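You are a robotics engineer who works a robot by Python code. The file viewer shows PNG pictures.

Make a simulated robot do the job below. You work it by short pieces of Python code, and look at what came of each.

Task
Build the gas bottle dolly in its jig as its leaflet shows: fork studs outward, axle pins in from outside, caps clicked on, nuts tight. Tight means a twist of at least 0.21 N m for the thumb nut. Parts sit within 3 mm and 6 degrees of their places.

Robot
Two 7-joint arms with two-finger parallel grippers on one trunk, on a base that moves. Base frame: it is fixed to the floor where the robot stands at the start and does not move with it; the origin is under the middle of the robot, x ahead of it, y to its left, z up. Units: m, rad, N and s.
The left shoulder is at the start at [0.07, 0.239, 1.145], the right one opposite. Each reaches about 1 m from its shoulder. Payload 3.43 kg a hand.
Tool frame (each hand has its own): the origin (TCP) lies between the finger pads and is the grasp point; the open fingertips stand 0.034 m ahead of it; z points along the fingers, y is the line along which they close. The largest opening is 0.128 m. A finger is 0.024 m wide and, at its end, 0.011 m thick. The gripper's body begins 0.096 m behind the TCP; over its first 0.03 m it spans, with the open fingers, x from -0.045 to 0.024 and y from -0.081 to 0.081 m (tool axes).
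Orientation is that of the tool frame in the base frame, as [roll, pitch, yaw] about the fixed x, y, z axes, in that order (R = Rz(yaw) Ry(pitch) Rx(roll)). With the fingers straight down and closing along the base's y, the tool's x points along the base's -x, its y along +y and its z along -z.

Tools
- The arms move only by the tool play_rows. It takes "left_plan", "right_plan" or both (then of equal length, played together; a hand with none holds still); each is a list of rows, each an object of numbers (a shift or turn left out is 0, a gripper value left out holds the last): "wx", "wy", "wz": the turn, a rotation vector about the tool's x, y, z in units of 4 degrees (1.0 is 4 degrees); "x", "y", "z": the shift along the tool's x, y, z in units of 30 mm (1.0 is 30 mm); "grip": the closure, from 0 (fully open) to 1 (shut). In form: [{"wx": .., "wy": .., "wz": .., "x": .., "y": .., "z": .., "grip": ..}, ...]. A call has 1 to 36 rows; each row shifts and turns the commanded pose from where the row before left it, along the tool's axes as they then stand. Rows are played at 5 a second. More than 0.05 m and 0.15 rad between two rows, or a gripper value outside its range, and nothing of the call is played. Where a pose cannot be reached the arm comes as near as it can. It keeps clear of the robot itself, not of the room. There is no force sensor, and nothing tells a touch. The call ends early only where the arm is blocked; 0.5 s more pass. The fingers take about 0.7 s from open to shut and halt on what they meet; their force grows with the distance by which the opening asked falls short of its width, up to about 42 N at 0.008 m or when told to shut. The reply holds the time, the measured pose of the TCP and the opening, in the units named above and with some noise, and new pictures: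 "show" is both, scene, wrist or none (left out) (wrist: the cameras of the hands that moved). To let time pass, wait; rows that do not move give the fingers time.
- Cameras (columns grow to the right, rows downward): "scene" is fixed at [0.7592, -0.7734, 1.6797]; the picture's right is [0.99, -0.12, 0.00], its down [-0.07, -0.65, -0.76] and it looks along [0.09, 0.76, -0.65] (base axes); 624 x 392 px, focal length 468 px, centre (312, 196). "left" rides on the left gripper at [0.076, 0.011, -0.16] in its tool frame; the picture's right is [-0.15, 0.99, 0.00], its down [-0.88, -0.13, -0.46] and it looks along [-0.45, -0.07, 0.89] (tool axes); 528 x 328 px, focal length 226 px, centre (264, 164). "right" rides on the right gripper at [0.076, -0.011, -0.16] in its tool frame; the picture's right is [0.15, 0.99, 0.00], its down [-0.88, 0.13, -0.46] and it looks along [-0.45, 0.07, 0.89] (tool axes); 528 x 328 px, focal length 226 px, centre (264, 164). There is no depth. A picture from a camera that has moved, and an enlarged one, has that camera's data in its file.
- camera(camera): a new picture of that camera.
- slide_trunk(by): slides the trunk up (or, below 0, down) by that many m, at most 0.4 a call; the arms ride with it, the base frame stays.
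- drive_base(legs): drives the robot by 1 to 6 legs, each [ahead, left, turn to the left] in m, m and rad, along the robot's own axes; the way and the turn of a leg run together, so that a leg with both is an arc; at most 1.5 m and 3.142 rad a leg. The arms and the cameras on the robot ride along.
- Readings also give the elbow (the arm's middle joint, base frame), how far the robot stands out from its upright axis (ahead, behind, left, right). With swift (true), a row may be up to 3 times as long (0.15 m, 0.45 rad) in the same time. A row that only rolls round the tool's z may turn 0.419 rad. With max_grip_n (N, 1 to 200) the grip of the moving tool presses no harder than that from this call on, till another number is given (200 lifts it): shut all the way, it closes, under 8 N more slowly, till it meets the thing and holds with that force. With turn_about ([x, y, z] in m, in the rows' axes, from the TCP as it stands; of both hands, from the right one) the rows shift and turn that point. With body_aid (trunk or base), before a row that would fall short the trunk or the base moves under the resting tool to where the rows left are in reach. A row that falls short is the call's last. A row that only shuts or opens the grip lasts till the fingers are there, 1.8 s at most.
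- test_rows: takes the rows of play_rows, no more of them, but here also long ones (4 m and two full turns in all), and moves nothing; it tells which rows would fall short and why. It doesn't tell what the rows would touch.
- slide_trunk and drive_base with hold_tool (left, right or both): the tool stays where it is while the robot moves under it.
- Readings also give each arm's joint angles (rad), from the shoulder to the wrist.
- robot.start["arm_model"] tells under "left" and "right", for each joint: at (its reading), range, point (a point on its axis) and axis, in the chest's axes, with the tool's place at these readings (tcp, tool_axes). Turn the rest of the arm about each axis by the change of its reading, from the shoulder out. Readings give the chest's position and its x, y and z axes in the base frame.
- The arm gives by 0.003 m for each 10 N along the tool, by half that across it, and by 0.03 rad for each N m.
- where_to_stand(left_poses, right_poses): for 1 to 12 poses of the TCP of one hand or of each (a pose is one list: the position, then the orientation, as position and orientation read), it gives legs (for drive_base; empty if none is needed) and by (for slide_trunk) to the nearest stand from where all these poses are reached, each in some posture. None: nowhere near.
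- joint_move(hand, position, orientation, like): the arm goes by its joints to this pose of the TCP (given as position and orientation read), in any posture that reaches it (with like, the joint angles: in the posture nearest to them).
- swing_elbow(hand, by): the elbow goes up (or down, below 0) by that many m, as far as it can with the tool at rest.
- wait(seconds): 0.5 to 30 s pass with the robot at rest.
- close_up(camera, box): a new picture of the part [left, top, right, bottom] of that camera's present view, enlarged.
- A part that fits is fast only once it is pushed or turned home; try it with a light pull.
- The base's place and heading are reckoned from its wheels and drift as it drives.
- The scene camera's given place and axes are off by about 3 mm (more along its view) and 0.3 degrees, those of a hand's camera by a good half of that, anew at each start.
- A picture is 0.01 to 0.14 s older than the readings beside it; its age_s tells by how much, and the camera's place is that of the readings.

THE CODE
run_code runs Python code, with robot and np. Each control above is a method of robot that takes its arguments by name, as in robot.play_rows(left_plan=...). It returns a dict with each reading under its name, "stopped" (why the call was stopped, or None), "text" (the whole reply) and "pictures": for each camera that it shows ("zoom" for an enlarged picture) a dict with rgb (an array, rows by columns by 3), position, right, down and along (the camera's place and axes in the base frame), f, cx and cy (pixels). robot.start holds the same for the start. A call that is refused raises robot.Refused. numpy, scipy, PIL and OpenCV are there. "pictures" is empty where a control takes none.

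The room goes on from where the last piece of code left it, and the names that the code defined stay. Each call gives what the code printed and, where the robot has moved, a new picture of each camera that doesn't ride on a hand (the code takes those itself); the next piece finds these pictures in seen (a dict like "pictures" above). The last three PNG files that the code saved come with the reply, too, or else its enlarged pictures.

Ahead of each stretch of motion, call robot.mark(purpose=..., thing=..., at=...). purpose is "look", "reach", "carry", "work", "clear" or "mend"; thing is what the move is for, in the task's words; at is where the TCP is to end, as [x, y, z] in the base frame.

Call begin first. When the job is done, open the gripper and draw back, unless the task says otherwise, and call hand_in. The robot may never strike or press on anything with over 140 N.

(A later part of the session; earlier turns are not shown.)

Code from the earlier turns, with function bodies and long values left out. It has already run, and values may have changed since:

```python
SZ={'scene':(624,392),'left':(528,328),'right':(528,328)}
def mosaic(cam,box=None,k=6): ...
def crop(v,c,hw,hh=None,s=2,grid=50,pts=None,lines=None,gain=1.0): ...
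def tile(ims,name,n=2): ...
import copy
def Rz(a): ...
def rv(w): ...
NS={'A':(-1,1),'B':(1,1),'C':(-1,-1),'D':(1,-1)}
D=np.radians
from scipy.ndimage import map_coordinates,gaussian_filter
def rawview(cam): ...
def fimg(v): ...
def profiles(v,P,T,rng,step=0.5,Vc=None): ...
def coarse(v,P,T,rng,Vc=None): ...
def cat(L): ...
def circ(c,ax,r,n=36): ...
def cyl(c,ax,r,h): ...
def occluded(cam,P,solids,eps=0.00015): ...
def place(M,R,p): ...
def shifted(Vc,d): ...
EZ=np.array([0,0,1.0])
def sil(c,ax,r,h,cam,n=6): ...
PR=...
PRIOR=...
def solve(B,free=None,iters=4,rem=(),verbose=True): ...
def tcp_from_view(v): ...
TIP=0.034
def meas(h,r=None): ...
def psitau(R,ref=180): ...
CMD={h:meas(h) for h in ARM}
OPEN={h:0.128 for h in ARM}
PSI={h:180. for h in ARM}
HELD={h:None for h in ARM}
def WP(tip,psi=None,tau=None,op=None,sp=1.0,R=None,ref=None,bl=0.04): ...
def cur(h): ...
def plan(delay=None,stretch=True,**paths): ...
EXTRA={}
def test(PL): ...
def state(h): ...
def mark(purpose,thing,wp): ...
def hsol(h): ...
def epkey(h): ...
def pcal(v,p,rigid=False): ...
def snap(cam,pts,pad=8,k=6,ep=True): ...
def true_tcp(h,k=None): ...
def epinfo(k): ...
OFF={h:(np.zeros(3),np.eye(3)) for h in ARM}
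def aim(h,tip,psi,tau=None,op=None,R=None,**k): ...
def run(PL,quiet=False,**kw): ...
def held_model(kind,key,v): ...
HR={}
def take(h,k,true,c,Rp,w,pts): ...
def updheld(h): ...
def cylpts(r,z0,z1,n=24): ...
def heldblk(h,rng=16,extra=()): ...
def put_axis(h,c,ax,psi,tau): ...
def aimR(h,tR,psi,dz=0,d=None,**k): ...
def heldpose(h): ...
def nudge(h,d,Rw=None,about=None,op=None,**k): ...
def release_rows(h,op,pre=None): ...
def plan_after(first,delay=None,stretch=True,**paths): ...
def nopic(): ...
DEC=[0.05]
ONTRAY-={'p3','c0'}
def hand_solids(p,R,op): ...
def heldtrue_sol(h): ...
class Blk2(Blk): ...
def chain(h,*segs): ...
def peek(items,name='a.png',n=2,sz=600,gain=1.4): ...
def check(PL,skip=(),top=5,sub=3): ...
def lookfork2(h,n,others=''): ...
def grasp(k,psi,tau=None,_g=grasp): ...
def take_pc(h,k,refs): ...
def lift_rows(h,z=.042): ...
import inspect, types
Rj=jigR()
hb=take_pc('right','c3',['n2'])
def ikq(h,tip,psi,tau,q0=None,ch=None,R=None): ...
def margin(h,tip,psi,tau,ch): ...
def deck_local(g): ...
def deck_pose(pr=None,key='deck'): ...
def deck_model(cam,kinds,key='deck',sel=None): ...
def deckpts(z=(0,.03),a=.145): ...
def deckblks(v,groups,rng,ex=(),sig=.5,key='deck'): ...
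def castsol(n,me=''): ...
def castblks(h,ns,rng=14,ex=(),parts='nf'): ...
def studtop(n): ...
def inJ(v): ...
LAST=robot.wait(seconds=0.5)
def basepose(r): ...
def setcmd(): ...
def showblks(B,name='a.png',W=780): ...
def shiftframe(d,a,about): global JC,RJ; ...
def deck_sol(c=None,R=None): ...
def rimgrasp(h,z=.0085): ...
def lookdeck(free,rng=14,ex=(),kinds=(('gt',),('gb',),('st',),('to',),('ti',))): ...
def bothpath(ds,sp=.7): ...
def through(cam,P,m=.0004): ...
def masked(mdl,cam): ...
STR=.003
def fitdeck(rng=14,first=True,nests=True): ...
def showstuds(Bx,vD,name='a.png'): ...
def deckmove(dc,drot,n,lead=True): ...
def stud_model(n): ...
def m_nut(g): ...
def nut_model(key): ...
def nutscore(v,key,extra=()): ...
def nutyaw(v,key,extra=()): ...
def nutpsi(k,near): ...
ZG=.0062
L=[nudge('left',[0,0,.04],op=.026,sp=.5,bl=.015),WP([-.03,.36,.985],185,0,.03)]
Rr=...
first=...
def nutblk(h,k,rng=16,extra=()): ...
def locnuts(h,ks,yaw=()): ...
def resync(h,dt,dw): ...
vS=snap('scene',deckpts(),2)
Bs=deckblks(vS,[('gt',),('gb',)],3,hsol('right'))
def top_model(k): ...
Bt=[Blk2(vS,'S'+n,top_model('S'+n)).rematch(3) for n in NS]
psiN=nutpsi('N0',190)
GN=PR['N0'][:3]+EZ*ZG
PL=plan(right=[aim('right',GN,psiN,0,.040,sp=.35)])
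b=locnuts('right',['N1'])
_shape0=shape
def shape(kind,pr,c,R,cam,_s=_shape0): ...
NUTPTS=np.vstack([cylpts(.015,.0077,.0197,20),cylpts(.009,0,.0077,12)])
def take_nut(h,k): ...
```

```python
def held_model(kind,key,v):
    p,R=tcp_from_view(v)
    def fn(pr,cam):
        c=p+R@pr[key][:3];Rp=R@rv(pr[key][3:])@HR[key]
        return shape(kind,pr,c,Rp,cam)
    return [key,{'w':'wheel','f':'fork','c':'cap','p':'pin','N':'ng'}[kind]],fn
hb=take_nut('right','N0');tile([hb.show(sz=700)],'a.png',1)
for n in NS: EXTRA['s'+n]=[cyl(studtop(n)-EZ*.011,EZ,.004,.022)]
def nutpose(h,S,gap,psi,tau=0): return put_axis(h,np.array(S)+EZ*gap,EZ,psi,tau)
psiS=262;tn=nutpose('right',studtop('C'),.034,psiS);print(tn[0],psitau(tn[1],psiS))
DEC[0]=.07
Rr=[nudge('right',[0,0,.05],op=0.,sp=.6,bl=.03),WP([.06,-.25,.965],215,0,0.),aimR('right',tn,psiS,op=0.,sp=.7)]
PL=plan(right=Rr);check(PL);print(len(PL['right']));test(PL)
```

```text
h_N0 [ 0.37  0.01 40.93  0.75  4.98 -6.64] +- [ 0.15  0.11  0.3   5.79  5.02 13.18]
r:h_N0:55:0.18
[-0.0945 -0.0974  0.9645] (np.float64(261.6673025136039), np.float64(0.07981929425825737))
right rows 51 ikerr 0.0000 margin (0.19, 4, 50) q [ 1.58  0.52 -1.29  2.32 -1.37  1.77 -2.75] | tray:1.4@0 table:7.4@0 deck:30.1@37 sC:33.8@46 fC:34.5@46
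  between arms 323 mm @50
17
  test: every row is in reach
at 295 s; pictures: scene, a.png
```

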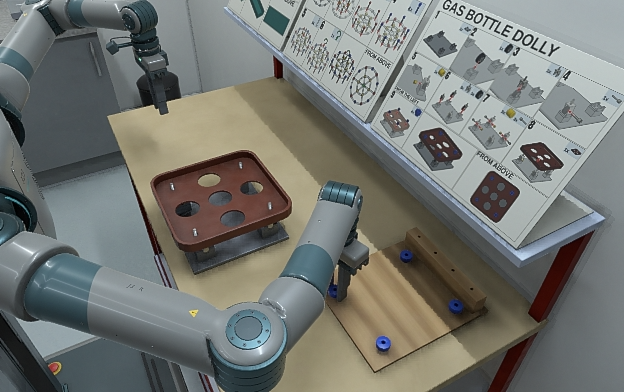

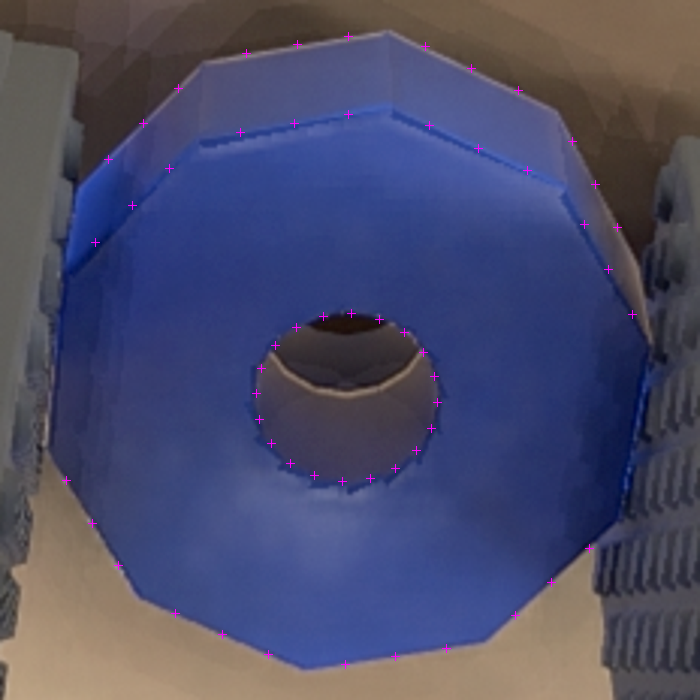

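```python
mark('carry','thumb nut',aimR('right',nutpose('right',studtop('C'),-.004,psiS),psiS));run(PL)
NUTON={}
def visible_count(b):
    Vc=pcal(b.v,PR);(P,T),S=b.fn(PR,Vc.pos)
    if len(P)==0: return 0
    q=Vc.proj(P[~occluded(Vc.pos,P,list(S)+b.extra)]);H_,W_=b.v.rgb.shape[:2];return ((q[:,0]>3)&(q[:,1]>3)&(q[:,0]<W_-3)&(q[:,1]<H_-3)).sum()
def fullview(h):
    v=inJ(mosaic(h,[0,0,SZ[h][0],SZ[h][1]],FULLK));v.ep=epkey(h);return v
FULLK=6
def nutsol(k): return nut_model(k)[1](PR,None)[1]
def lookon(h,studs='',free=(),rng=16,held=True,quiet=False):
    """locate the hand against the deck; optionally studs and the held nut"""
    v=fullview(h);hs=hsol('left')+hsol('right')+(heldtrue_sol(h) if HELD[h] else [])+sum([nutsol(k) for k in NUTON.values()],[])
    ss=[cyl(PR['S'+n]-EZ*.009,EZ,.0042,.018) for n in NS]
    pos=pcal(v,PR).pos;ek=epkey(h)
    b=Blk2(v,'deck:gt',deck_model(pos,('gt','to')),extra=hs+ss).first(rng);solve([b],free=[ek],rem=(4,),verbose=False)
    Bd=deckblks(v,(('gt',),('gb',)),3,hs+ss)+deckblks(v,(('to',),),3,hs+ss,sig=1.0);Bd=[b for b in Bd if len(b.idx)>=6];solve(Bd,free=[ek],rem=(3,),verbose=False)
    for n in studs:
        b=Blk2(v,'S'+n,top_model('S'+n),extra=hs)
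        if visible_count(b)>=8:
            Vc=pcal(v,PR);(P,T),S=b.fn(PR,Vc.pos);m=~occluded(Vc.pos,P,hs);d=coarse(v,P[m],T[m],14,Vc);Bd.append(b.rematch(2.5,shifted(Vc,d)))
    if HELD[h] and held:
        p,R=tcp_from_view(v);H=HELD[h];v0=copy.copy(v);v0.ep=None
        Bd.append(Blk2(v0,H['key'],held_model('N',H['key'],v0),extra=hand_solids(p,R,LAST[h+'_opening']-.001)).first(10));free=list(free)+[H['key']]
    solve(Bd,free=[ek]+list(free),rem=(3,),verbose=False)
    if HELD[h] and held: updheld(h)
    if not quiet:
        print(' '.join('%s:%d:%.2f'%(b.name,len(b.idx),np.median(np.abs(b.err(PR))) if len(b.idx) else -1) for b in Bd));epinfo(ek)
        for k in free: print(k,np.round(PR[k]*1000,2))
    return Bd,v
def showfull(Bd,v,name='a.png',W=1500):
    Vc=pcal(v,PR);Q=np.vstack([pcal(b.v,PR).proj(b.fn(PR,pcal(b.v,PR).pos)[0][0][b.idx]) for b in Bd if len(b.idx)]);H_,W_=v.rgb.shape[:2]
    tile([crop(Vc,(W_/2,H_/2),W_//2,H_//2,s=W/W_,grid=0,pts=Q,gain=1.3)],name,1)
PR['deck']=np.array([.0019,-.0019,.90145,0,0,-.0036])
for n in NS: PR['S'+n]=(PR['S'+n]+studtop(n))/2;PRIOR['S'+n]=(PR['S'+n].copy(),np.array([.001,.001,.0002]))
Bd,v=lookon('right',studs='ABCD',free=['S'+n for n in NS]);showfull(Bd,v)
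```

```text
clock 299.0 chest z 1.1464
right tip [-93.7 -98.5 963.8] psi/tau [261.7   0.1] off mm [ 0.48 -1.18 -0.5 ] off mrad [ 0.3 -1.   0.7] open 0.0286 q [1.642, 0.534, -1.351, 2.339, -1.351, 1.71, -2.745]
deck:gt:80:0.54 deck:gb:35:0.41 deck:to:24:0.13 SC:18:0.34 SD:34:0.12 h_N0:56:0.48
ep_r_299.0 true-reading [-0.38  1.13 -0.2 ] [ 1.5 -0.4 -0.4] true-cam [-0.83  1.66 -0.63] [0.2 1.7 0. ] true-cmd [ 0.11 -0.05 -0.71] [ 1.8 -1.4  0.3]
SA [-92.54  93.11 923.58]
SB [ 96.58  92.27 923.87]
SC [-94.36 -98.64 923.55]
SD [ 95.01 -97.53 923.47]
h_N0 [ 0.16  0.05 41.12  2.2   4.96 -3.23]
at 299 s; pictures: scene, a.png
```

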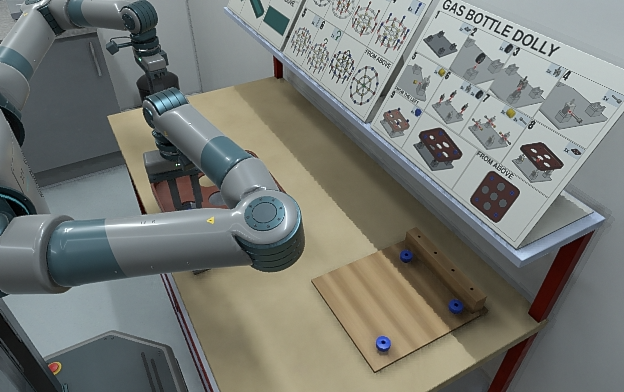

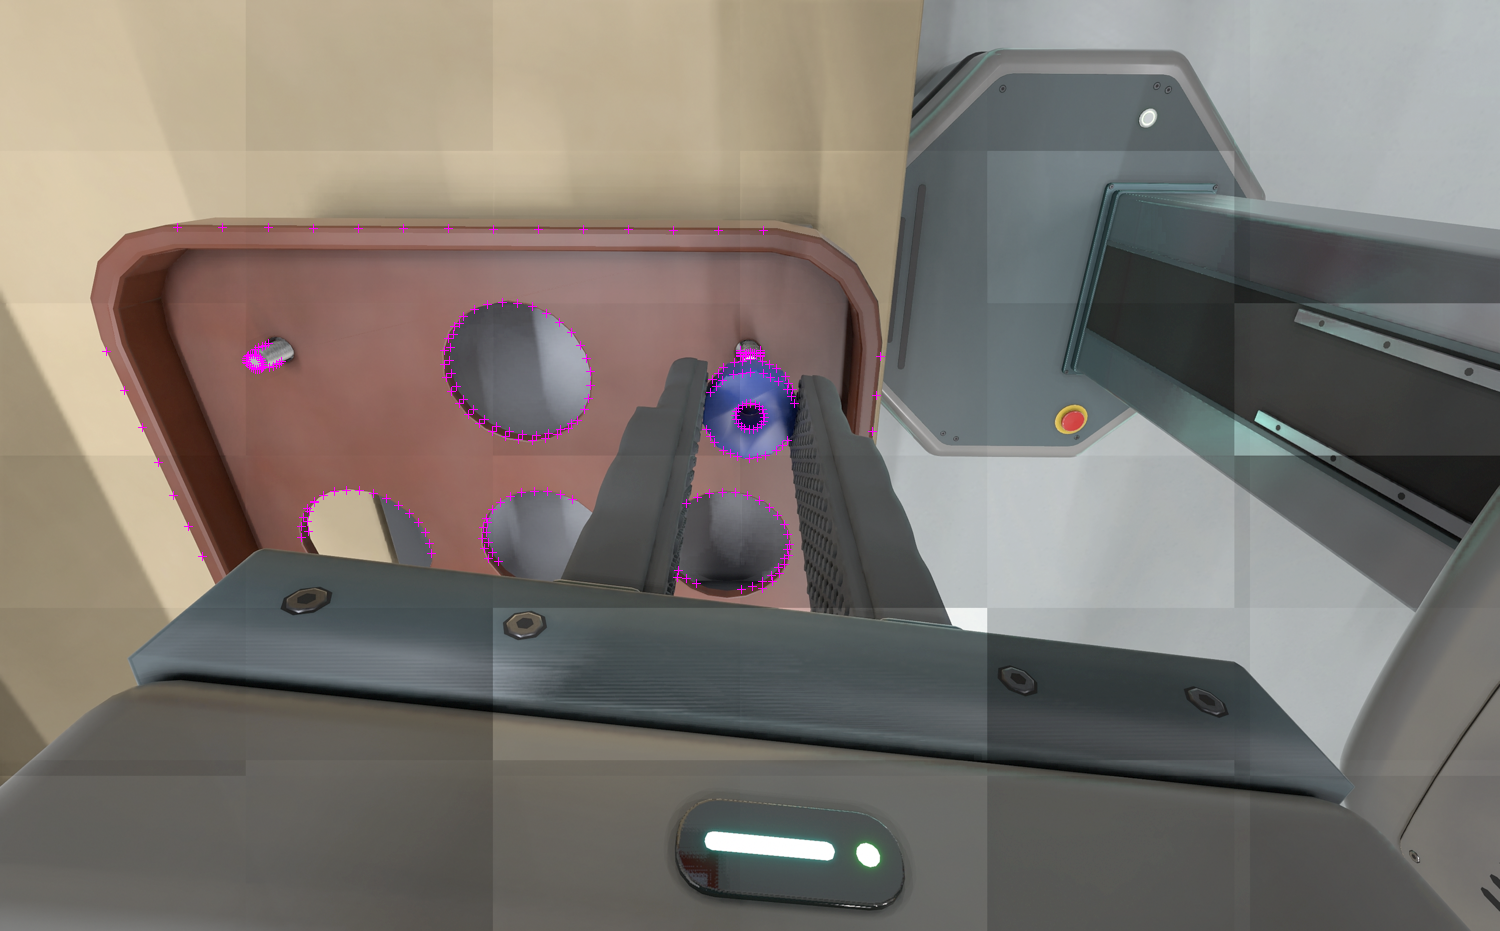

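```python
Vc=pcal(v,PR);c,R=deck_pose();ims=[]
for n in 'CD':
    hc=c+R@[NS[n][0]*.095,NS[n][1]*.095,PR['dg'][3]]
    Q=list(Vc.proj(circ(PR['S'+n],EZ,STR,16)[0]))+list(Vc.proj(circ(hc,EZ,.0053,20)[0]))
    ims.append(crop(Vc,(hc+PR['S'+n])/2,70,s=5,grid=0,pts=Q,gain=1.4));print(n,'stud-hole',np.round((PR['S'+n]-hc)*1000,2))
tile(ims,'a.png',2)
cn,Rn=heldpose('right');print(np.round((cn-PR['SC'])*1000,2),Rn[:,2]*1000)
```

```text
C stud-hole [-0.92 -2.08 16.96]
D stud-hole [-1.55 -0.29 16.87]
[ 0.16  1.14 32.93] [ -2.8236  -1.6043 999.9947]
at 299 s; pictures: a.png
```

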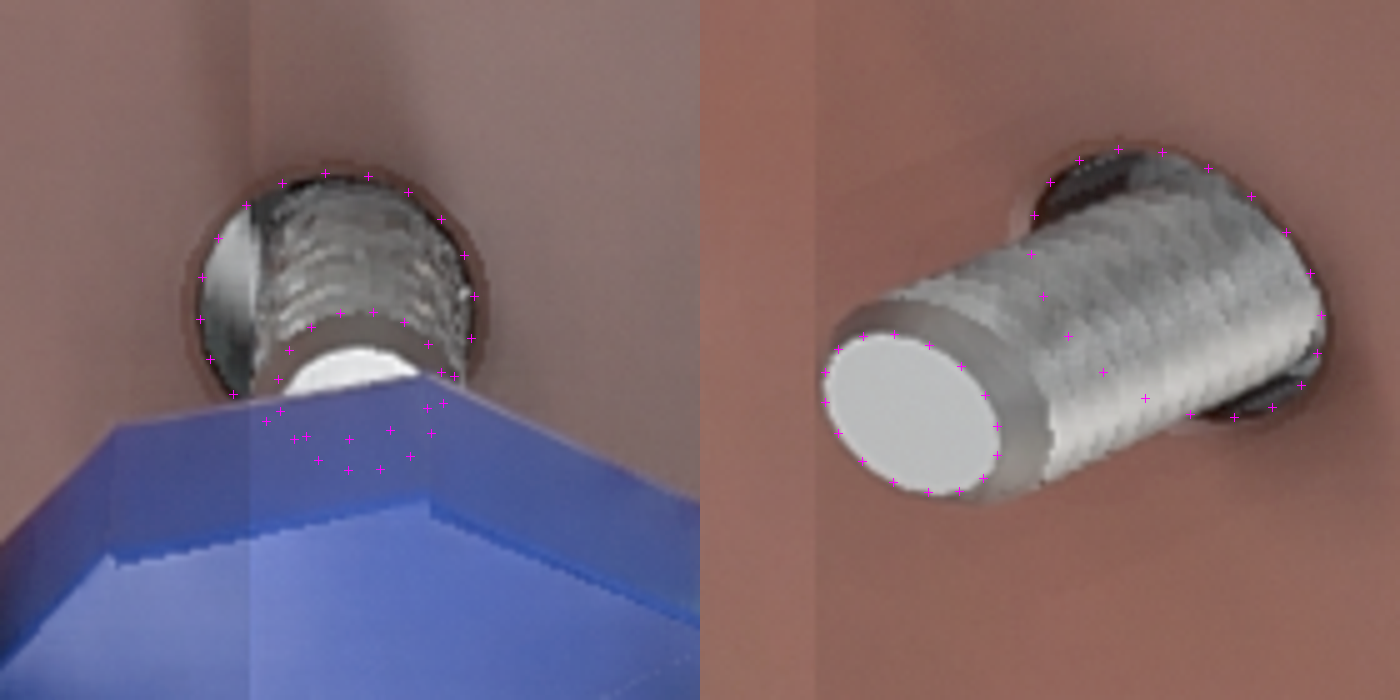

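```python
def top_model(k): return [k],lambda pr,cam:(cat([circ(pr[k],EZ,STR,24),circ(pr[k]-EZ*.0012,EZ,.004,24),sil(pr[k]-EZ*.008,EZ,.004,.012,cam,5)]),[cyl(pr[k]-EZ*.0095,EZ,.004,.0166)])
PR['SC'][1]+=.00135
b=Blk2(v,'SC',top_model('SC'),extra=hsol('right')+heldtrue_sol('right')).rematch(2.5);solve([b],free=['SC'],rem=(2,))
def nutrep(h,n):
    cn,Rn=heldpose(h);print('hub - stud top',np.round((cn-PR['S'+n])*1000,2),'tilt',np.round(Rn[:2,2]*1000,1),'hub above deck %.2f'%((cn[2]-PR['deck'][2]-PR['dg'][3])*1000));return cn-PR['S'+n]
e=nutrep('right','C')
X=chain('right',(Rj.T@[-.7*e[0],-.7*e[1],-(e[2]-.004)],4,Rj.T@[-.7*e[0],-.7*e[1],0]),([0,0,-.0075],5,None))
mark('carry','thumb nut',dict(x=X[-1,:8]));run({'right':X})
Bd,v=lookon('right',studs='D');nutrep('right','C')
peek([('right',PR['SC']+EZ*.008,.028)],n=1,sz=700)
```

```text
SC [-94.3  -97.24 923.57] +- [0.04 0.08 0.2 ]
r:SC:29:0.26
hub - stud top [ 0.11 -0.26 32.91] tilt [-2.8 -1.6] hub above deck 49.88
clock 301.2 chest z 1.1464
right tip [-94.  -97.8 929.9] psi/tau [261.7   0.1] off mm [ 0.33 -0.68  2.01] off mrad [-0.4  1.3  0.7] open 0.0286 q [1.576, 0.536, -1.391, 2.358, -1.443, 1.696, -2.744]
deck:gt:58:0.64 deck:gb:17:0.47 deck:to:23:0.24 SD:57:0.37 h_N0:56:0.48
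ep_r_301.2 true-reading [-0.02  0.35 -1.32] [-1.  -0.6 -0.4] true-cam [0.05 0.45 0.33] [0.5 2.3 0.3] true-cmd [ 0.31 -0.33  0.69] [-1.5  0.7  0.3]
h_N0 [ 0.12  0.07 41.17 -0.69  4.62 -7.5 ]
hub - stud top [ 0.2  -0.34 -2.15] tilt [2.1 0.9] hub above deck 14.83
at 301 s; pictures: scene, a.png
```

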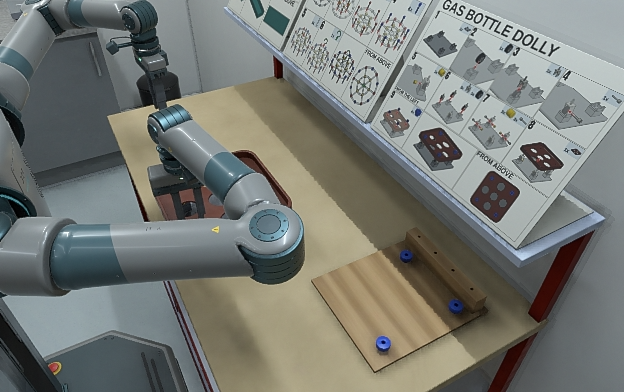

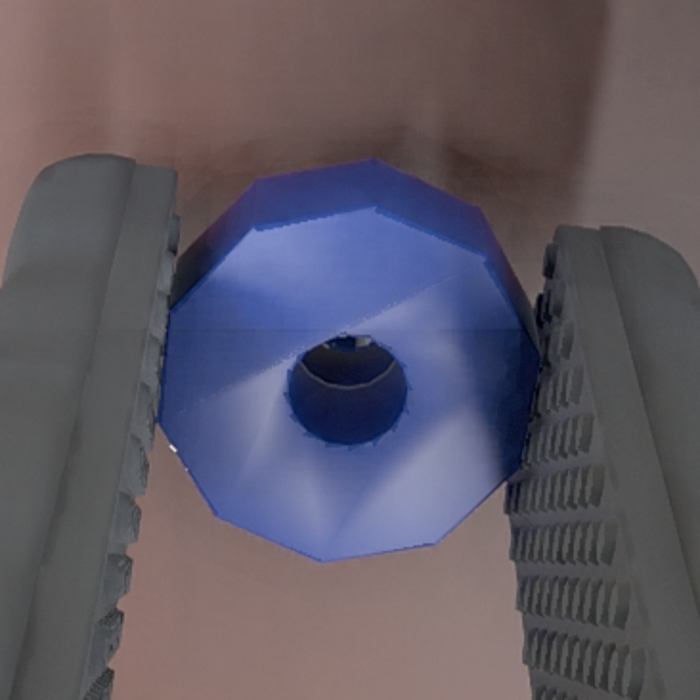

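```python
X=chain('right',([0,.0001,-.0025],3,None))
mark('carry','thumb nut',dict(x=X[-1,:8]));run({'right':X})
Bd,v=lookon('right',studs='D');nutrep('right','C')
print(LAST["right joints allow a turn about the tool's z of"])
t=robot.test_rows(right_plan=[dict(wz=5.5)]*16);print(t['text'])
nopic()
```

```text
clock 302.1 chest z 1.1464
right tip [-94.5 -97.8 925.5] psi/tau [261.7   0.1] off mm [-0.21 -0.75  0.11] off mrad [0.6 1.2 0.7] open 0.0286 q [1.571, 0.536, -1.395, 2.358, -1.449, 1.696, -2.744]
deck:gt:57:0.73 deck:gb:16:0.44 deck:to:22:0.34 SD:57:0.38 h_N0:56:0.59
ep_r_302.1 true-reading [0.57 0.34 0.42] [-1.1 -0.6 -0.4] true-cam [ 0.29  1.14 -1.69] [-0.6  0.3 -0.4] true-cmd [ 0.36 -0.4   0.52] [-0.5  0.6  0.3]
h_N0 [  0.19   0.08  41.09   0.35   6.05 -11.26]
hub - stud top [ 0.24 -0.38 -4.74] tilt [1.2 1.5] hub above deck 12.23
[5.76, -0.175]
every row is in reach
at 302 s; pictures: scene, a.png
```

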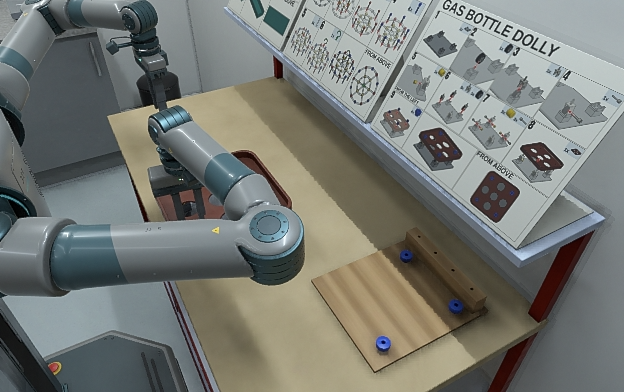

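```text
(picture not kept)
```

```python
X=chain('right',([-.0001,.0001,-.004],3,None))
mark('carry','thumb nut',dict(x=X[-1,:8]));run({'right':X})
Bd,v=lookon('right',studs='D');nutrep('right','C')
peek([('right',PR['SC']+EZ*.003,.028)],n=1,sz=600)
```

```text
clock 303.0 chest z 1.1464
right tip [-94.5 -97.7 923. ] psi/tau [261.7   0.1] off mm [-0.07 -0.75  1.61] off mrad [0.6 1.2 0.7] open 0.0286 q [1.564, 0.541, -1.398, 2.361, -1.457, 1.693, -2.745]
deck:gt:49:0.85 deck:gb:16:0.50 deck:to:21:0.46 SD:56:0.44 h_N0:56:0.64
ep_r_303.0 true-reading [ 0.16 -0.14 -0.08] [-0.2  0.2 -1.8] true-cam [-0.87  1.4  -0.08] [-2.4  1.3 -1.7] true-cmd [ 0.09 -0.9   1.53] [ 0.3  1.4 -1.2]
h_N0 [ 0.25  0.06 41.    0.53  7.   -8.36]
hub - stud top [-0.13 -0.82 -7.64] tilt [1.9 1.6] hub above deck 9.33
at 303 s; pictures: scene, a.png
```

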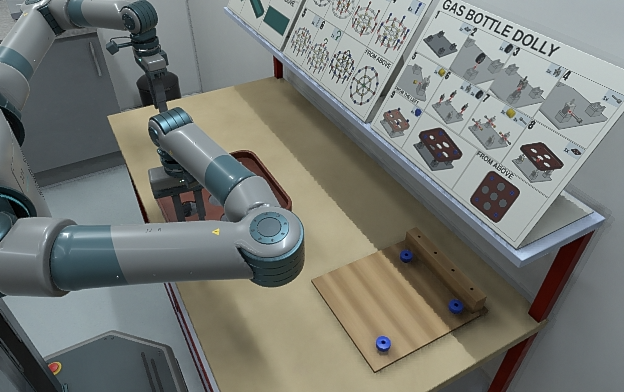

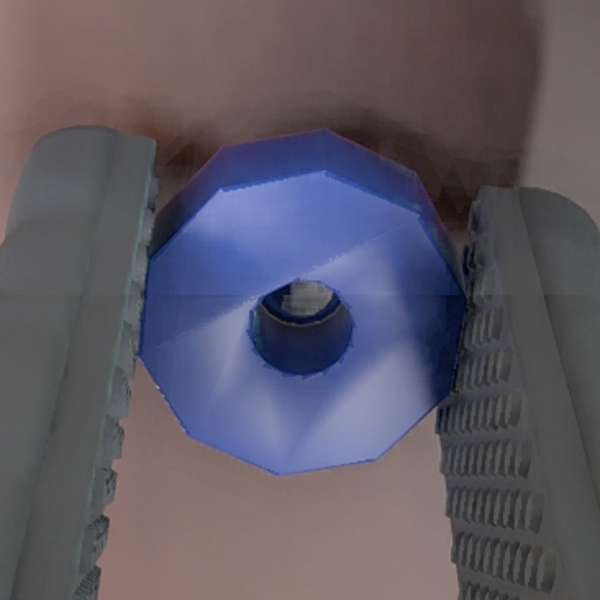

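```python
X=chain('right',([0,.0003,-.002],2,None))
mark('work','thumb nut',dict(x=X[-1,:8]));run({'right':X})
Bd,v=lookon('right',studs='D');nutrep('right','C');nopic()
```

```text
clock 303.6 chest z 1.1464
right tip [-94.7 -97.1 922.5] psi/tau [261.7   0.1] off mm [-0.27 -0.48  3.11] off mrad [-0.4  1.3  0.7] open 0.0286 q [1.56, 0.538, -1.4, 2.361, -1.463, 1.693, -2.742]
deck:gt:53:0.85 deck:gb:16:0.46 deck:to:23:0.37 SD:55:0.38 h_N0:56:0.67
ep_r_303.6 true-reading [ 0.11 -0.38 -1.21] [-1.5  0.3 -1.6] true-cam [-1.14  0.46 -0.71] [-1.9  2.  -0. ] true-cmd [-0.15 -0.86  1.89] [-1.9  1.7 -1. ]
h_N0 [  0.27   0.09  41.01  -1.02   8.04 -16.07]
hub - stud top [-0.41 -0.52 -9.28] tilt [3.9 4.6] hub above deck 7.69
at 304 s; pictures: scene, a.png
```

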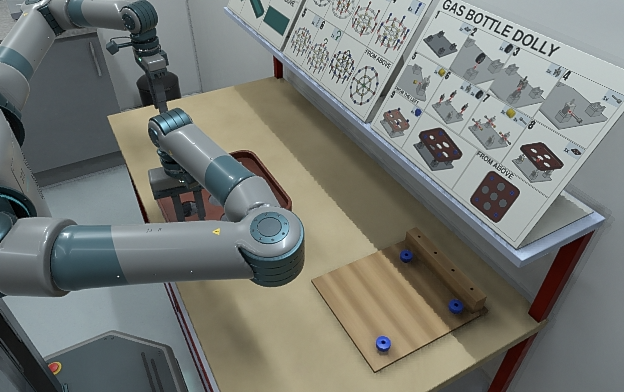

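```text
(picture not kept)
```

```python
X=chain('right',([.0002,.0002,-.004],3,None))
mark('carry','thumb nut',dict(x=X[-1,:8]));run({'right':X})
Bd,v=lookon('right',studs='D');nutrep('right','C')
peek([('right',PR['SC']+EZ*.000,.028)],n=1,sz=600)
```

```text
clock 304.4 chest z 1.1466
right tip [-95.  -97.3 920.1] psi/tau [261.7   0.1] off mm [-0.78 -0.85  4.71] off mrad [-0.7 -0.8  0.7] open 0.0285 q [1.557, 0.536, -1.403, 2.361, -1.47, 1.693, -2.742]
deck:gt:48:0.83 deck:gb:16:0.58 deck:to:22:0.51 SD:57:0.41 h_N0:56:0.59
ep_r_304.4 true-reading [ 0.62  0.32 -0.85] [-0.6  0.2 -2. ] true-cam [-0.27  1.48  0.55] [-0.   1.6 -0.3] true-cmd [-0.16 -0.53  3.86] [-1.3 -0.6 -1.4]
h_N0 [ 0.32  0.08 40.85 -0.27  6.17 -7.75]
hub - stud top [ -0.18  -0.03 -11.16] tilt [0.6 2.4] hub above deck 5.81
at 304 s; pictures: scene, a.png
```

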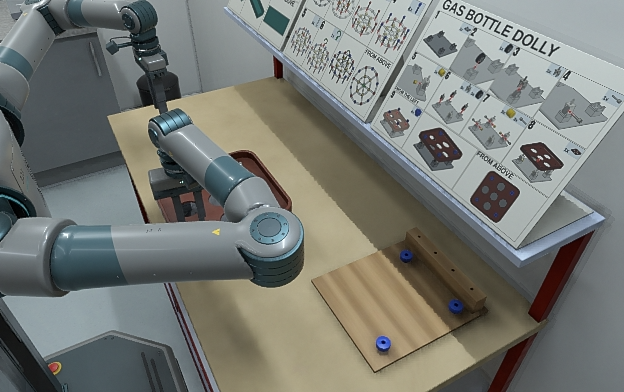

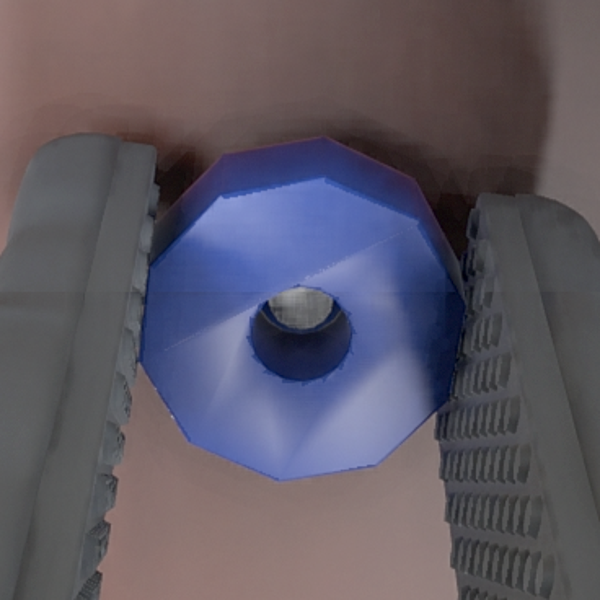

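```python
def rollrows(h,deg,dz=0,step=20,soft=True):
    n=int(np.ceil(abs(deg)/step))+(1 if soft else 0);w=np.ones(n)
    if soft and n>2: w[0]=w[-1]=.5
    w/=w.sum();return [dict(wz=float(deg*f/4),**({'z':float(dz*f/.03)} if dz else {})) for f in w]
def playrows(h,rows,**kw):
    global LAST
    p,R=CMD[h];psi=PSI[h]
    for r in rows:
        p=p+R@np.array([r.get(k,0) for k in 'xyz'])*.03;R=R@rv(np.array([r.get('w'+k,0) for k in 'xyz'])*D(4));psi=psitau(R,psi)[0]
        if 'grip' in r: OPEN[h]=.128*(1-r['grip'])
    LAST=robot.play_rows(**{h+'_plan':rows},**kw);CMD[h]=(p,R);PSI[h]=psi
    if LAST['stopped']: print('STOPPED',LAST['stopped'],LAST['text']);raise RuntimeError('stopped')
    print('clock',LAST['clock'],'chest z',LAST['chest position'][2]);state(h)
mark('work','thumb nut',cur('right'))
playrows('right',rollrows('right',180,step=18))
Bd,v=lookon('right',studs='ABD');nutrep('right','C')
peek([('right',PR['SC']+EZ*.000,.028)],n=1,sz=600);showfull(Bd,v,'b.png',1000)
```

```text
clock 307.2 chest z 1.1443
right tip [-94.6 -98.1 918.7] psi/tau [82.  -0.2] off mm [-0.36 -1.7   3.31] off mrad [-1.7 -0.7  5.1] open 0.0285 q [1.682, 0.545, -1.536, 2.358, -1.438, 1.573, 0.382]
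deck:gt:90:0.95 deck:gb:42:0.78 deck:to:19:1.00 SD:57:0.84 h_N0:54:0.42
ep_r_307.2 true-reading [ 0.28  1.1  -0.81] [-1.1 -1.9 -3.4] true-cam [ 1.36  0.94 -1.02] [-0.2 -2.  -1.5] true-cmd [-0.08 -0.6   2.49] [-2.8 -2.6  1.7]
h_N0 [ 0.39  0.01 40.59 -0.97 -1.27 -5.58]
hub - stud top [  0.1    0.58 -12.27] tilt [-2.3 11.9] hub above deck 4.71
at 307 s; pictures: scene, a.png, b.png
```

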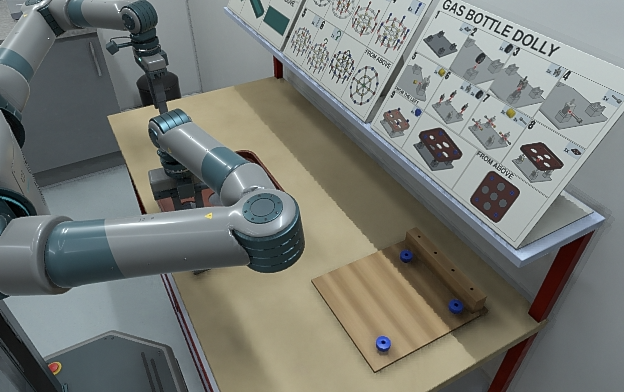

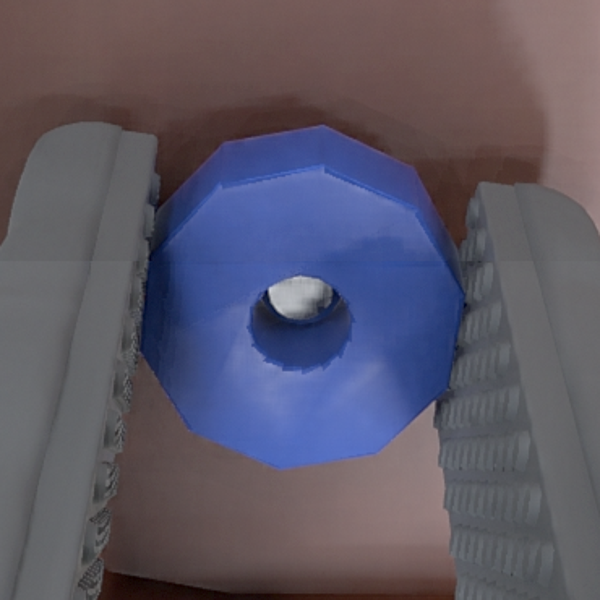

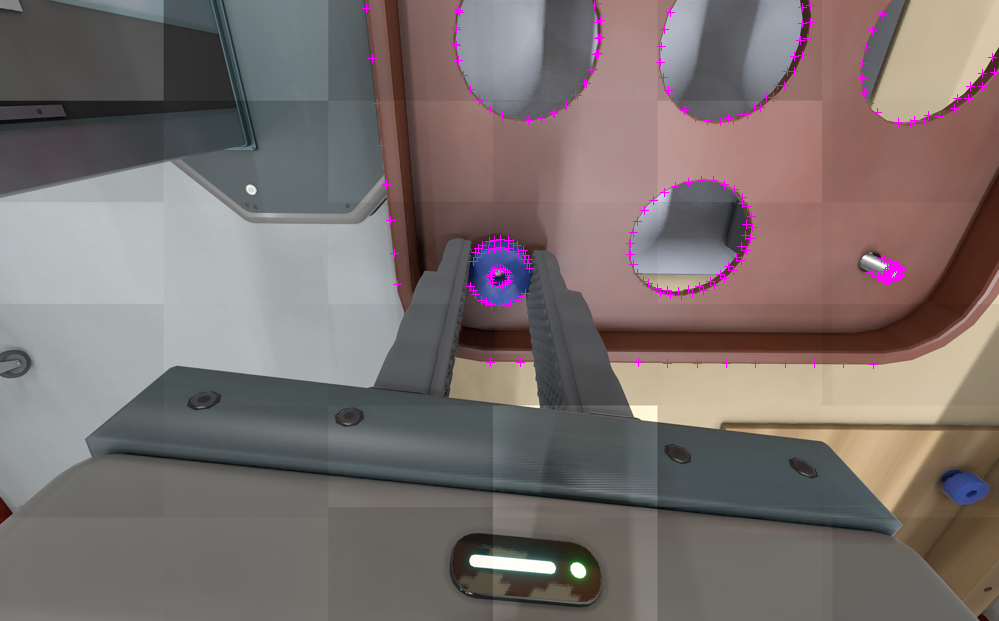

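```python
playrows('right',rollrows('right',144,step=20))
Bd,v=lookon('right',studs='ABD');nutrep('right','C')
peek([('right',PR['SC']+EZ*.000,.022)],n=1,sz=600)
```

```text
clock 309.5 chest z 1.1465
right tip [-95.4 -97.  917.9] psi/tau [-62.1  -0. ] off mm [-1.21 -0.59  2.51] off mrad [0.1 1.7 3.3] open 0.0285 q [1.765, 0.545, -1.641, 2.358, -1.433, 1.475, 2.88]
deck:gt:116:0.69 deck:gb:56:0.67 deck:to:12:0.08 h_N0:56:0.69
ep_r_309.5 true-reading [ 1.26  0.51 -0.23] [ 1.2 -0.2  0.3] true-cam [-0.24  0.6  -1.33] [-0.6  0.7  2. ] true-cmd [ 0.05 -0.07  2.28] [1.3 1.6 3.7]
h_N0 [  0.29   0.12  41.01  -1.16  10.95 -15.96]
hub - stud top [  0.16   0.43 -12.9 ] tilt [1.3 4.8] hub above deck 4.07
at 309 s; pictures: scene, a.png
```

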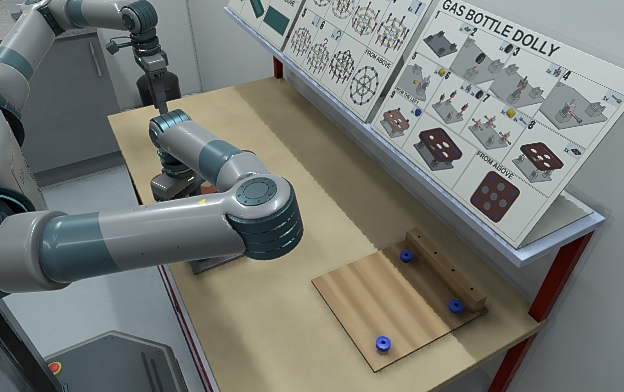

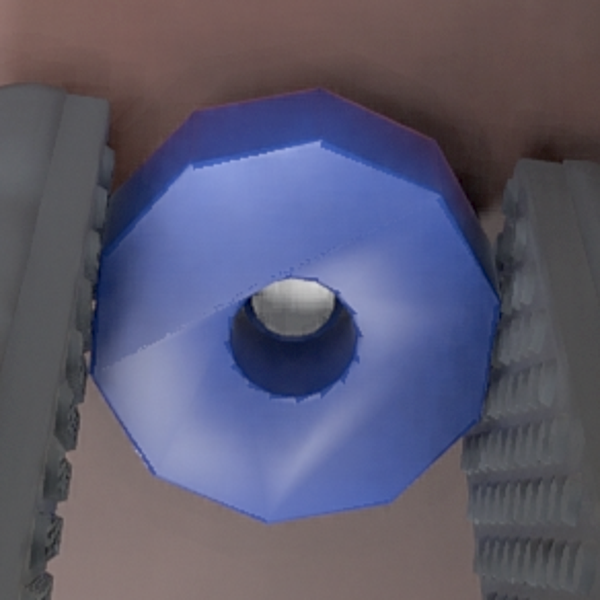

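```python
GO=1-.039/.128
def backstroke(h,deg=324,dz=0):
    rows=[dict(grip=GO)]+rollrows(h,-deg,step=23.5)+([dict(z=dz/.03)] if dz else [dict()])+[dict(grip=1.0)]
    playrows(h,rows,max_grip_n=GF_N)
GF_N=20
mark('work','thumb nut',cur('right'))
backstroke('right')
PRIOR['h_N0']=(np.array([0,0,.0395,0,0,0]),np.array([.001,.0003,.0015,.008,.008,.05]));PR['h_N0'][2]=.0397;updheld('right')
Bd,v=lookon('right',studs='D');nutrep('right','C')
peek([('right',PR['SC']+EZ*.000,.022)],n=1,sz=600)
```

```text
clock 314.4 chest z 1.1466
right tip [-95.  -97.9 916.8] psi/tau [261.9   0.1] off mm [-0.77 -1.51  1.41] off mrad [0.9 3.1 3.7] open 0.0291 q [1.559, 0.539, -1.412, 2.36, -1.471, 1.684, -2.749]
deck:gt:48:0.78 deck:gb:16:0.59 deck:to:21:0.19 SD:57:0.37 h_N0:62:0.67
ep_r_314.4 true-reading [ 0.99  0.69 -0.82] [ 1.1  1.1 -2.7] true-cam [ 0.03  1.35 -0.4 ] [-0.4  1.  -1. ] true-cmd [ 0.23 -0.82  0.58] [1.9 4.3 1. ]
h_N0 [ -0.42   0.01  38.64   1.45  10.19 -18.05]
hub - stud top [  0.35   0.42 -12.23] tilt [4.3 3.3] hub above deck 4.74
at 314 s; pictures: scene, a.png
```

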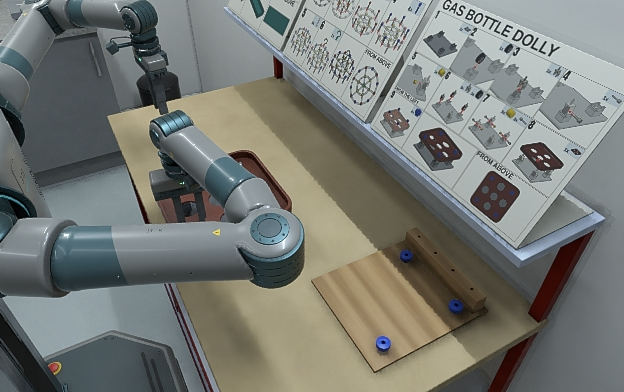

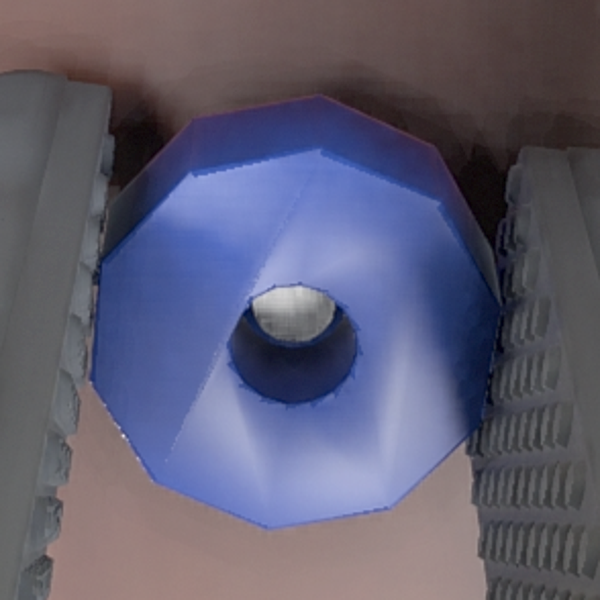

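```python
def studdepth(h,d0=12.):
    H=HELD[h];p,R=tcp_from_view(rawview(h));c=p+R@H['t'];v=snap(h,[c+[a*.017,b*.017,z] for a in(-1,1) for b in(-1,1) for z in(.005,.02)],2,ep=False)
    b=Blk2(v,H['key'],held_model('N',H['key'],v),extra=hand_solids(p,R,LAST[h+'_opening']-.001)).rematch(3);solve([b],free=[H['key']],rem=(2,),verbose=False);updheld(h)
    p,R=tcp_from_view(v);c=p+R@H['t'];Rn=R@H['R'];Vc=pcal(v,PR);o=(Vc.pos-c)@Rn;e=-o[:2]/np.linalg.norm(o[:2]);ds=np.arange(6,19,.05);out=[]
    f=fimg(v)
    for d in ds:
        val=[]
        for a in np.radians(np.arange(-35,36,7)):
            w=Rz(a)[:2,:2]@e;q=Vc.proj(np.array([c+Rn@np.r_[w*r,d/1000] for r in(.00285,.00315)]))
            I=[map_coordinates(f[...,k],[q[:,1]-.5,q[:,0]-.5],order=1) for k in range(3)];val.append(sum(i[0]-i[1] for i in I))
        out.append(np.mean(val))
    d=ds[np.argmax(out)];print('stud top above hub bottom %.2f'%d,'nut yaw in hand %.1f deg'%np.degrees(PR[H['key']][5]));return d
studdepth('right')
playrows('right',rollrows('right',324,dz=.0018,step=22),swift=True)
studdepth('right')
Bd,v=lookon('right',studs='');nutrep('right','C')
peek([('right',PR['SC']+EZ*.000,.022)],n=1,sz=600)
```

```text
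stud top above hub bottom 11.95 nut yaw in hand -1.2 deg
clock 318.2 chest z 1.1435
right tip [-94.3 -96.8 915.4] psi/tau [-62.2  -0.2] off mm [-0.07 -0.39  1.81] off mrad [ 5.6 -0.1  2.3] open 0.0291 q [1.761, 0.55, -1.637, 2.363, -1.436, 1.477, 2.885]
stud top above hub bottom 13.10 nut yaw in hand -0.7 deg
deck:gt:116:0.72 deck:gb:56:0.70 deck:to:11:0.05 h_N0:63:0.61
ep_r_318.2 true-reading [ 0.62 -0.31 -0.81] [-1.3 -0.2 -1.8] true-cam [ 0.14  0.22 -1.63] [ 0.2  1.3 -0.7] true-cmd [ 0.55 -0.7   1.  ] [ 4.3 -0.3  0.6]
h_N0 [ -0.49   0.05  38.86  -1.26  10.57 -17.77]
hub - stud top [  0.37   0.54 -13.83] tilt [-0.2  1.5] hub above deck 3.14
at 318 s; pictures: scene, a.png
```

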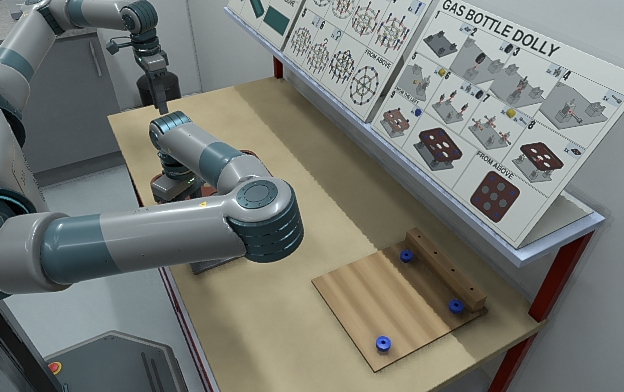

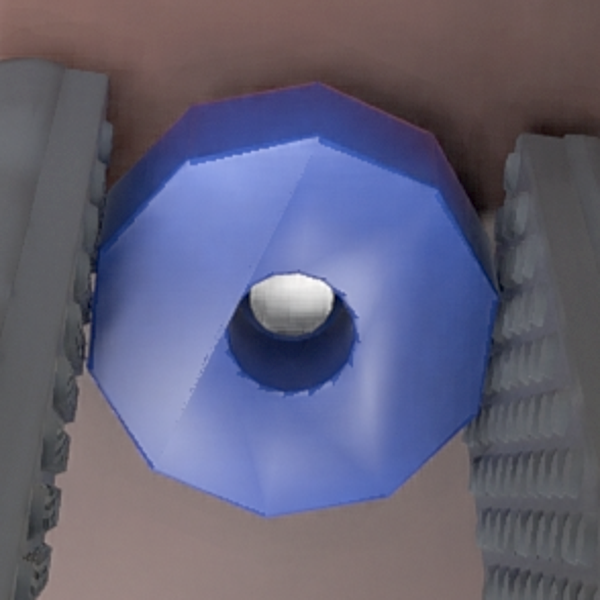

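```python
def stroke(h,back=324,fwd=324,step=24):
    rows=[dict(grip=GO)]+rollrows(h,-back,step=step)+[dict(),dict(grip=1.0)]+rollrows(h,fwd,dz=.00125*fwd/360,step=step)
    playrows(h,rows,max_grip_n=GF_N,swift=True)
for i in range(2):
    stroke('right');PR['h_N0'][:]=PRIOR['h_N0'][0];updheld('right')
    Bd,v=lookon('right',studs='',quiet=True);studdepth('right');nutrep('right','C')
peek([('right',PR['SC']+EZ*.000,.022)],n=1,sz=600)
```

```text
clock 326.3 chest z 1.1473
right tip [-94.7 -97.5 914.3] psi/tau [-62.2   0. ] off mm [-0.5  -1.04  1.83] off mrad [0.6 0.9 2.3] open 0.0289 q [1.745, 0.545, -1.637, 2.361, -1.45, 1.482, 2.887]
stud top above hub bottom 14.40 nut yaw in hand -1.1 deg
hub - stud top [  0.38   1.05 -15.36] tilt [-0.6  4.2] hub above deck 1.61
clock 334.3 chest z 1.1443
right tip [-94.6 -96.8 912.8] psi/tau [-62.3   0. ] off mm [-0.43 -0.4   1.46] off mrad [-0.8  3.5  1.3] open 0.0274 q [1.747, 0.546, -1.635, 2.36, -1.445, 1.482, 2.885]
stud top above hub bottom 15.50 nut yaw in hand 1.9 deg
hub - stud top [  0.52   0.91 -16.48] tilt [2.8 3. ] hub above deck 0.49
at 334 s; pictures: scene, a.png
```

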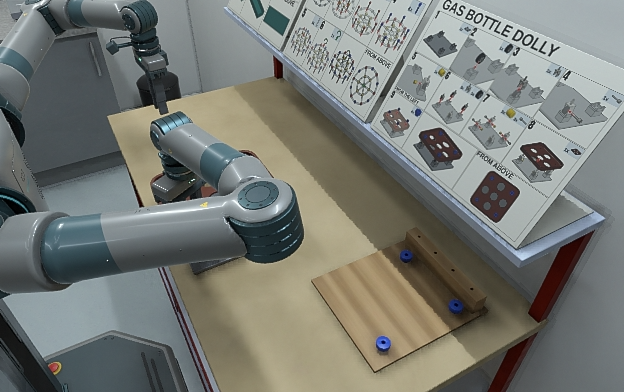

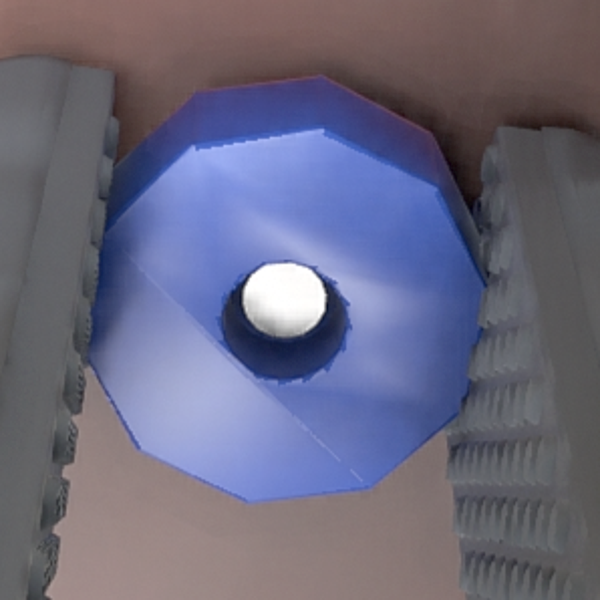

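```python
def nutlook(h,n,name='a.png'):
    key=HELD[h]['key'];PR[key][:5]=PRIOR[key][0][:5];PRIOR[key][1][5]=1.
    p,R=tcp_from_view(rawview(h));H=HELD[h];updheld(h);c=p+R@H['t'];v=snap(h,[c+[a*.02,b*.02,z] for a in(-1,1) for b in(-1,1) for z in(.005,.02)],2,ep=False)
    ex=hand_solids(p,R,LAST[h+'_opening']-.001);best=None
    for a in np.arange(-18,18,4):
        PR[key][:]=PRIOR[key][0];PR[key][5]=D(a);Vc=pcal(v,PR);(P,T),S=held_model('N',key,v)[1](PR,Vc.pos);m=~occluded(Vc.pos,P,list(S)+ex)
        d=coarse(v,P[m],T[m],12,Vc);q,n_,ss,G,ins=profiles(v,P[m],T[m],1.5,Vc=shifted(Vc,d));s=np.minimum(G[ins].max(1),.04).mean()
        if best is None or s>best[0]: best=(s,a)
    PR[key][:]=PRIOR[key][0];PR[key][5]=D(best[1]);b=Blk2(v,key,held_model('N',key,v),extra=ex).first(12);solve([b],free=[key],rem=(3,2),verbose=False);updheld(h)
    d=studdepth(h);print('in hand',np.round(PR[key][:3]*1000,2),'hand psi %.1f'%psitau(meas(h)[1],PSI[h])[0],'j7',LAST[h+'_joint angles'][6],'open',LAST[h+'_opening'])
    Vc=pcal(v,PR);return crop(Vc,p+R@H['t']+EZ*.016,130,s=2,grid=0,gain=1.4)
ims=[nutlook('right','C')]
stroke('right',144,0.01) if False else playrows('right',[dict(grip=GO)]+rollrows('right',-144,step=24)+[dict(),dict(grip=1.0)],max_grip_n=GF_N,swift=True)
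ims.append(nutlook('right','C'))
playrows('right',rollrows('right',36,step=12))
ims.append(nutlook('right','C'))
tile(ims,'a.png',3)
```

```text
stud top above hub bottom 15.40 nut yaw in hand 2.8 deg
in hand [-0.23  0.08 38.61] hand psi -62.3 j7 2.885 open 0.0274
clock 337.5 chest z 1.1445
right tip [-94.7 -97.4 913. ] psi/tau [81.7 -0.3] off mm [-0.49 -0.99  1.66] off mrad [-3.2  2.7  1.1] open 0.028 q [1.658, 0.546, -1.536, 2.358, -1.459, 1.576, 0.384]
stud top above hub bottom 15.60 nut yaw in hand 1.3 deg
in hand [ 0.58 -0.03 38.45] hand psi 81.7 j7 0.384 open 0.028
clock 338.9 chest z 1.1467
right tip [-95.2 -97.  912.8] psi/tau [45.5 -0.5] off mm [-0.98 -0.58  1.46] off mrad [-1.2  8.3 -3.6] open 0.0269 q [1.674, 0.546, -1.56, 2.356, -1.459, 1.553, 1.012]
stud top above hub bottom 15.50 nut yaw in hand -2.2 deg
in hand [ 0.79 -0.02 38.2 ] hand psi 45.5 j7 1.012 open 0.0269
at 339 s; pictures: scene, a.png
```

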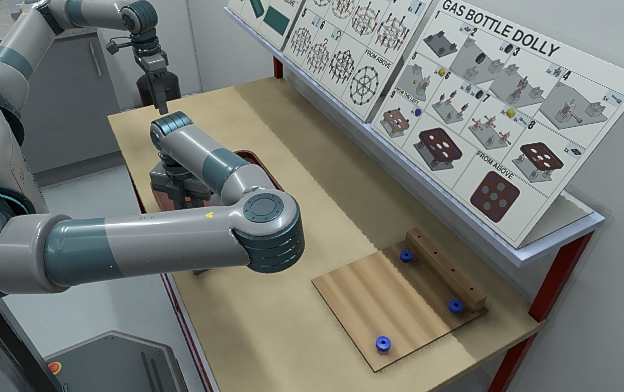

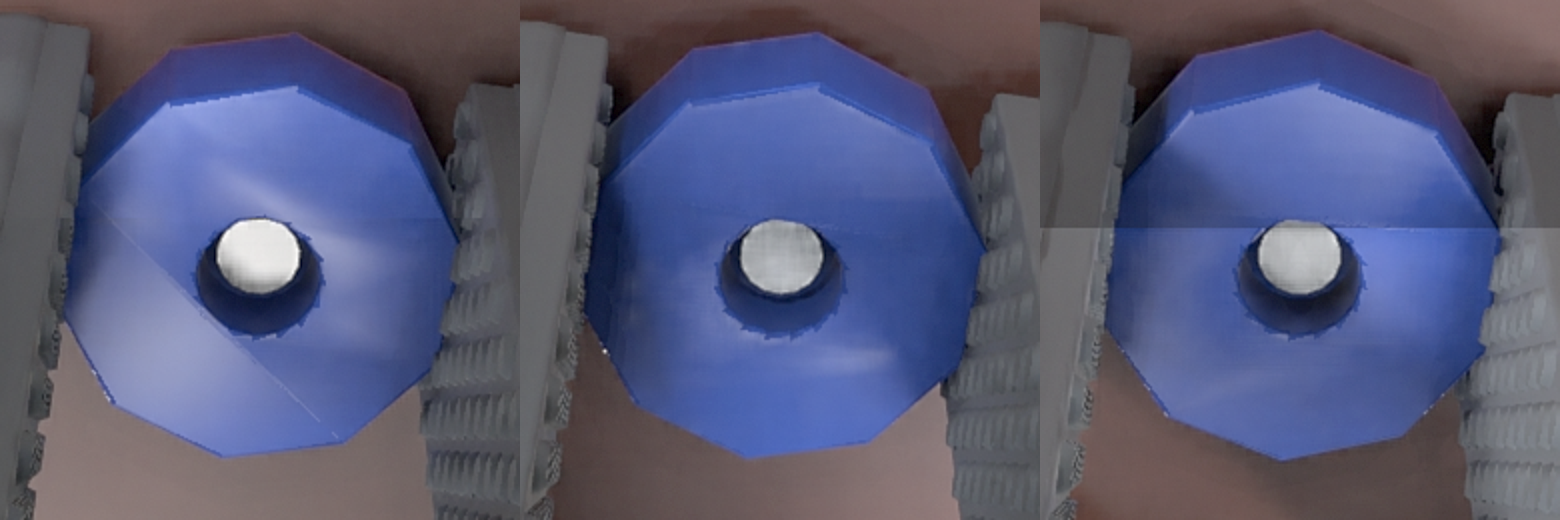

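```python
ims=[]
for i in range(3):
    playrows('right',rollrows('right',12,step=6,soft=False))
    ims.append(nutlook('right','C'))
tile(ims,'a.png',3)
```

```text
clock 339.7 chest z 1.1466
right tip [-95.2 -97.2 912.7] psi/tau [33.8 -0.3] off mm [-1.   -0.73  1.36] off mrad [-1.   3.9  1.8] open 0.0269 q [1.677, 0.546, -1.564, 2.358, -1.461, 1.55, 1.216]
stud top above hub bottom 15.60 nut yaw in hand -2.5 deg
in hand [ 0.69 -0.   38.46] hand psi 33.8 j7 1.216 open 0.0269
clock 340.6 chest z 1.1466
right tip [-96.2 -98.  912.9] psi/tau [21.7 -0.2] off mm [-2.02 -1.56  1.56] off mrad [3.6 3.6 1.3] open 0.0269 q [1.679, 0.548, -1.567, 2.361, -1.463, 1.545, 1.426]
stud top above hub bottom 15.60 nut yaw in hand -3.7 deg
in hand [ 0.63  0.03 38.74] hand psi 21.7 j7 1.426 open 0.0269
clock 341.5 chest z 1.1446
right tip [-96.2 -97.6 912.9] psi/tau [ 9.9 -0.2] off mm [-2.03 -1.16  1.56] off mrad [2.4 2.7 3.7] open 0.0269 q [1.703, 0.546, -1.585, 2.36, -1.452, 1.529, 1.635]
stud top above hub bottom 15.75 nut yaw in hand -2.6 deg
in hand [ 0.59  0.02 38.67] hand psi 9.9 j7 1.635 open 0.0269
at 342 s; pictures: scene, a.png
```

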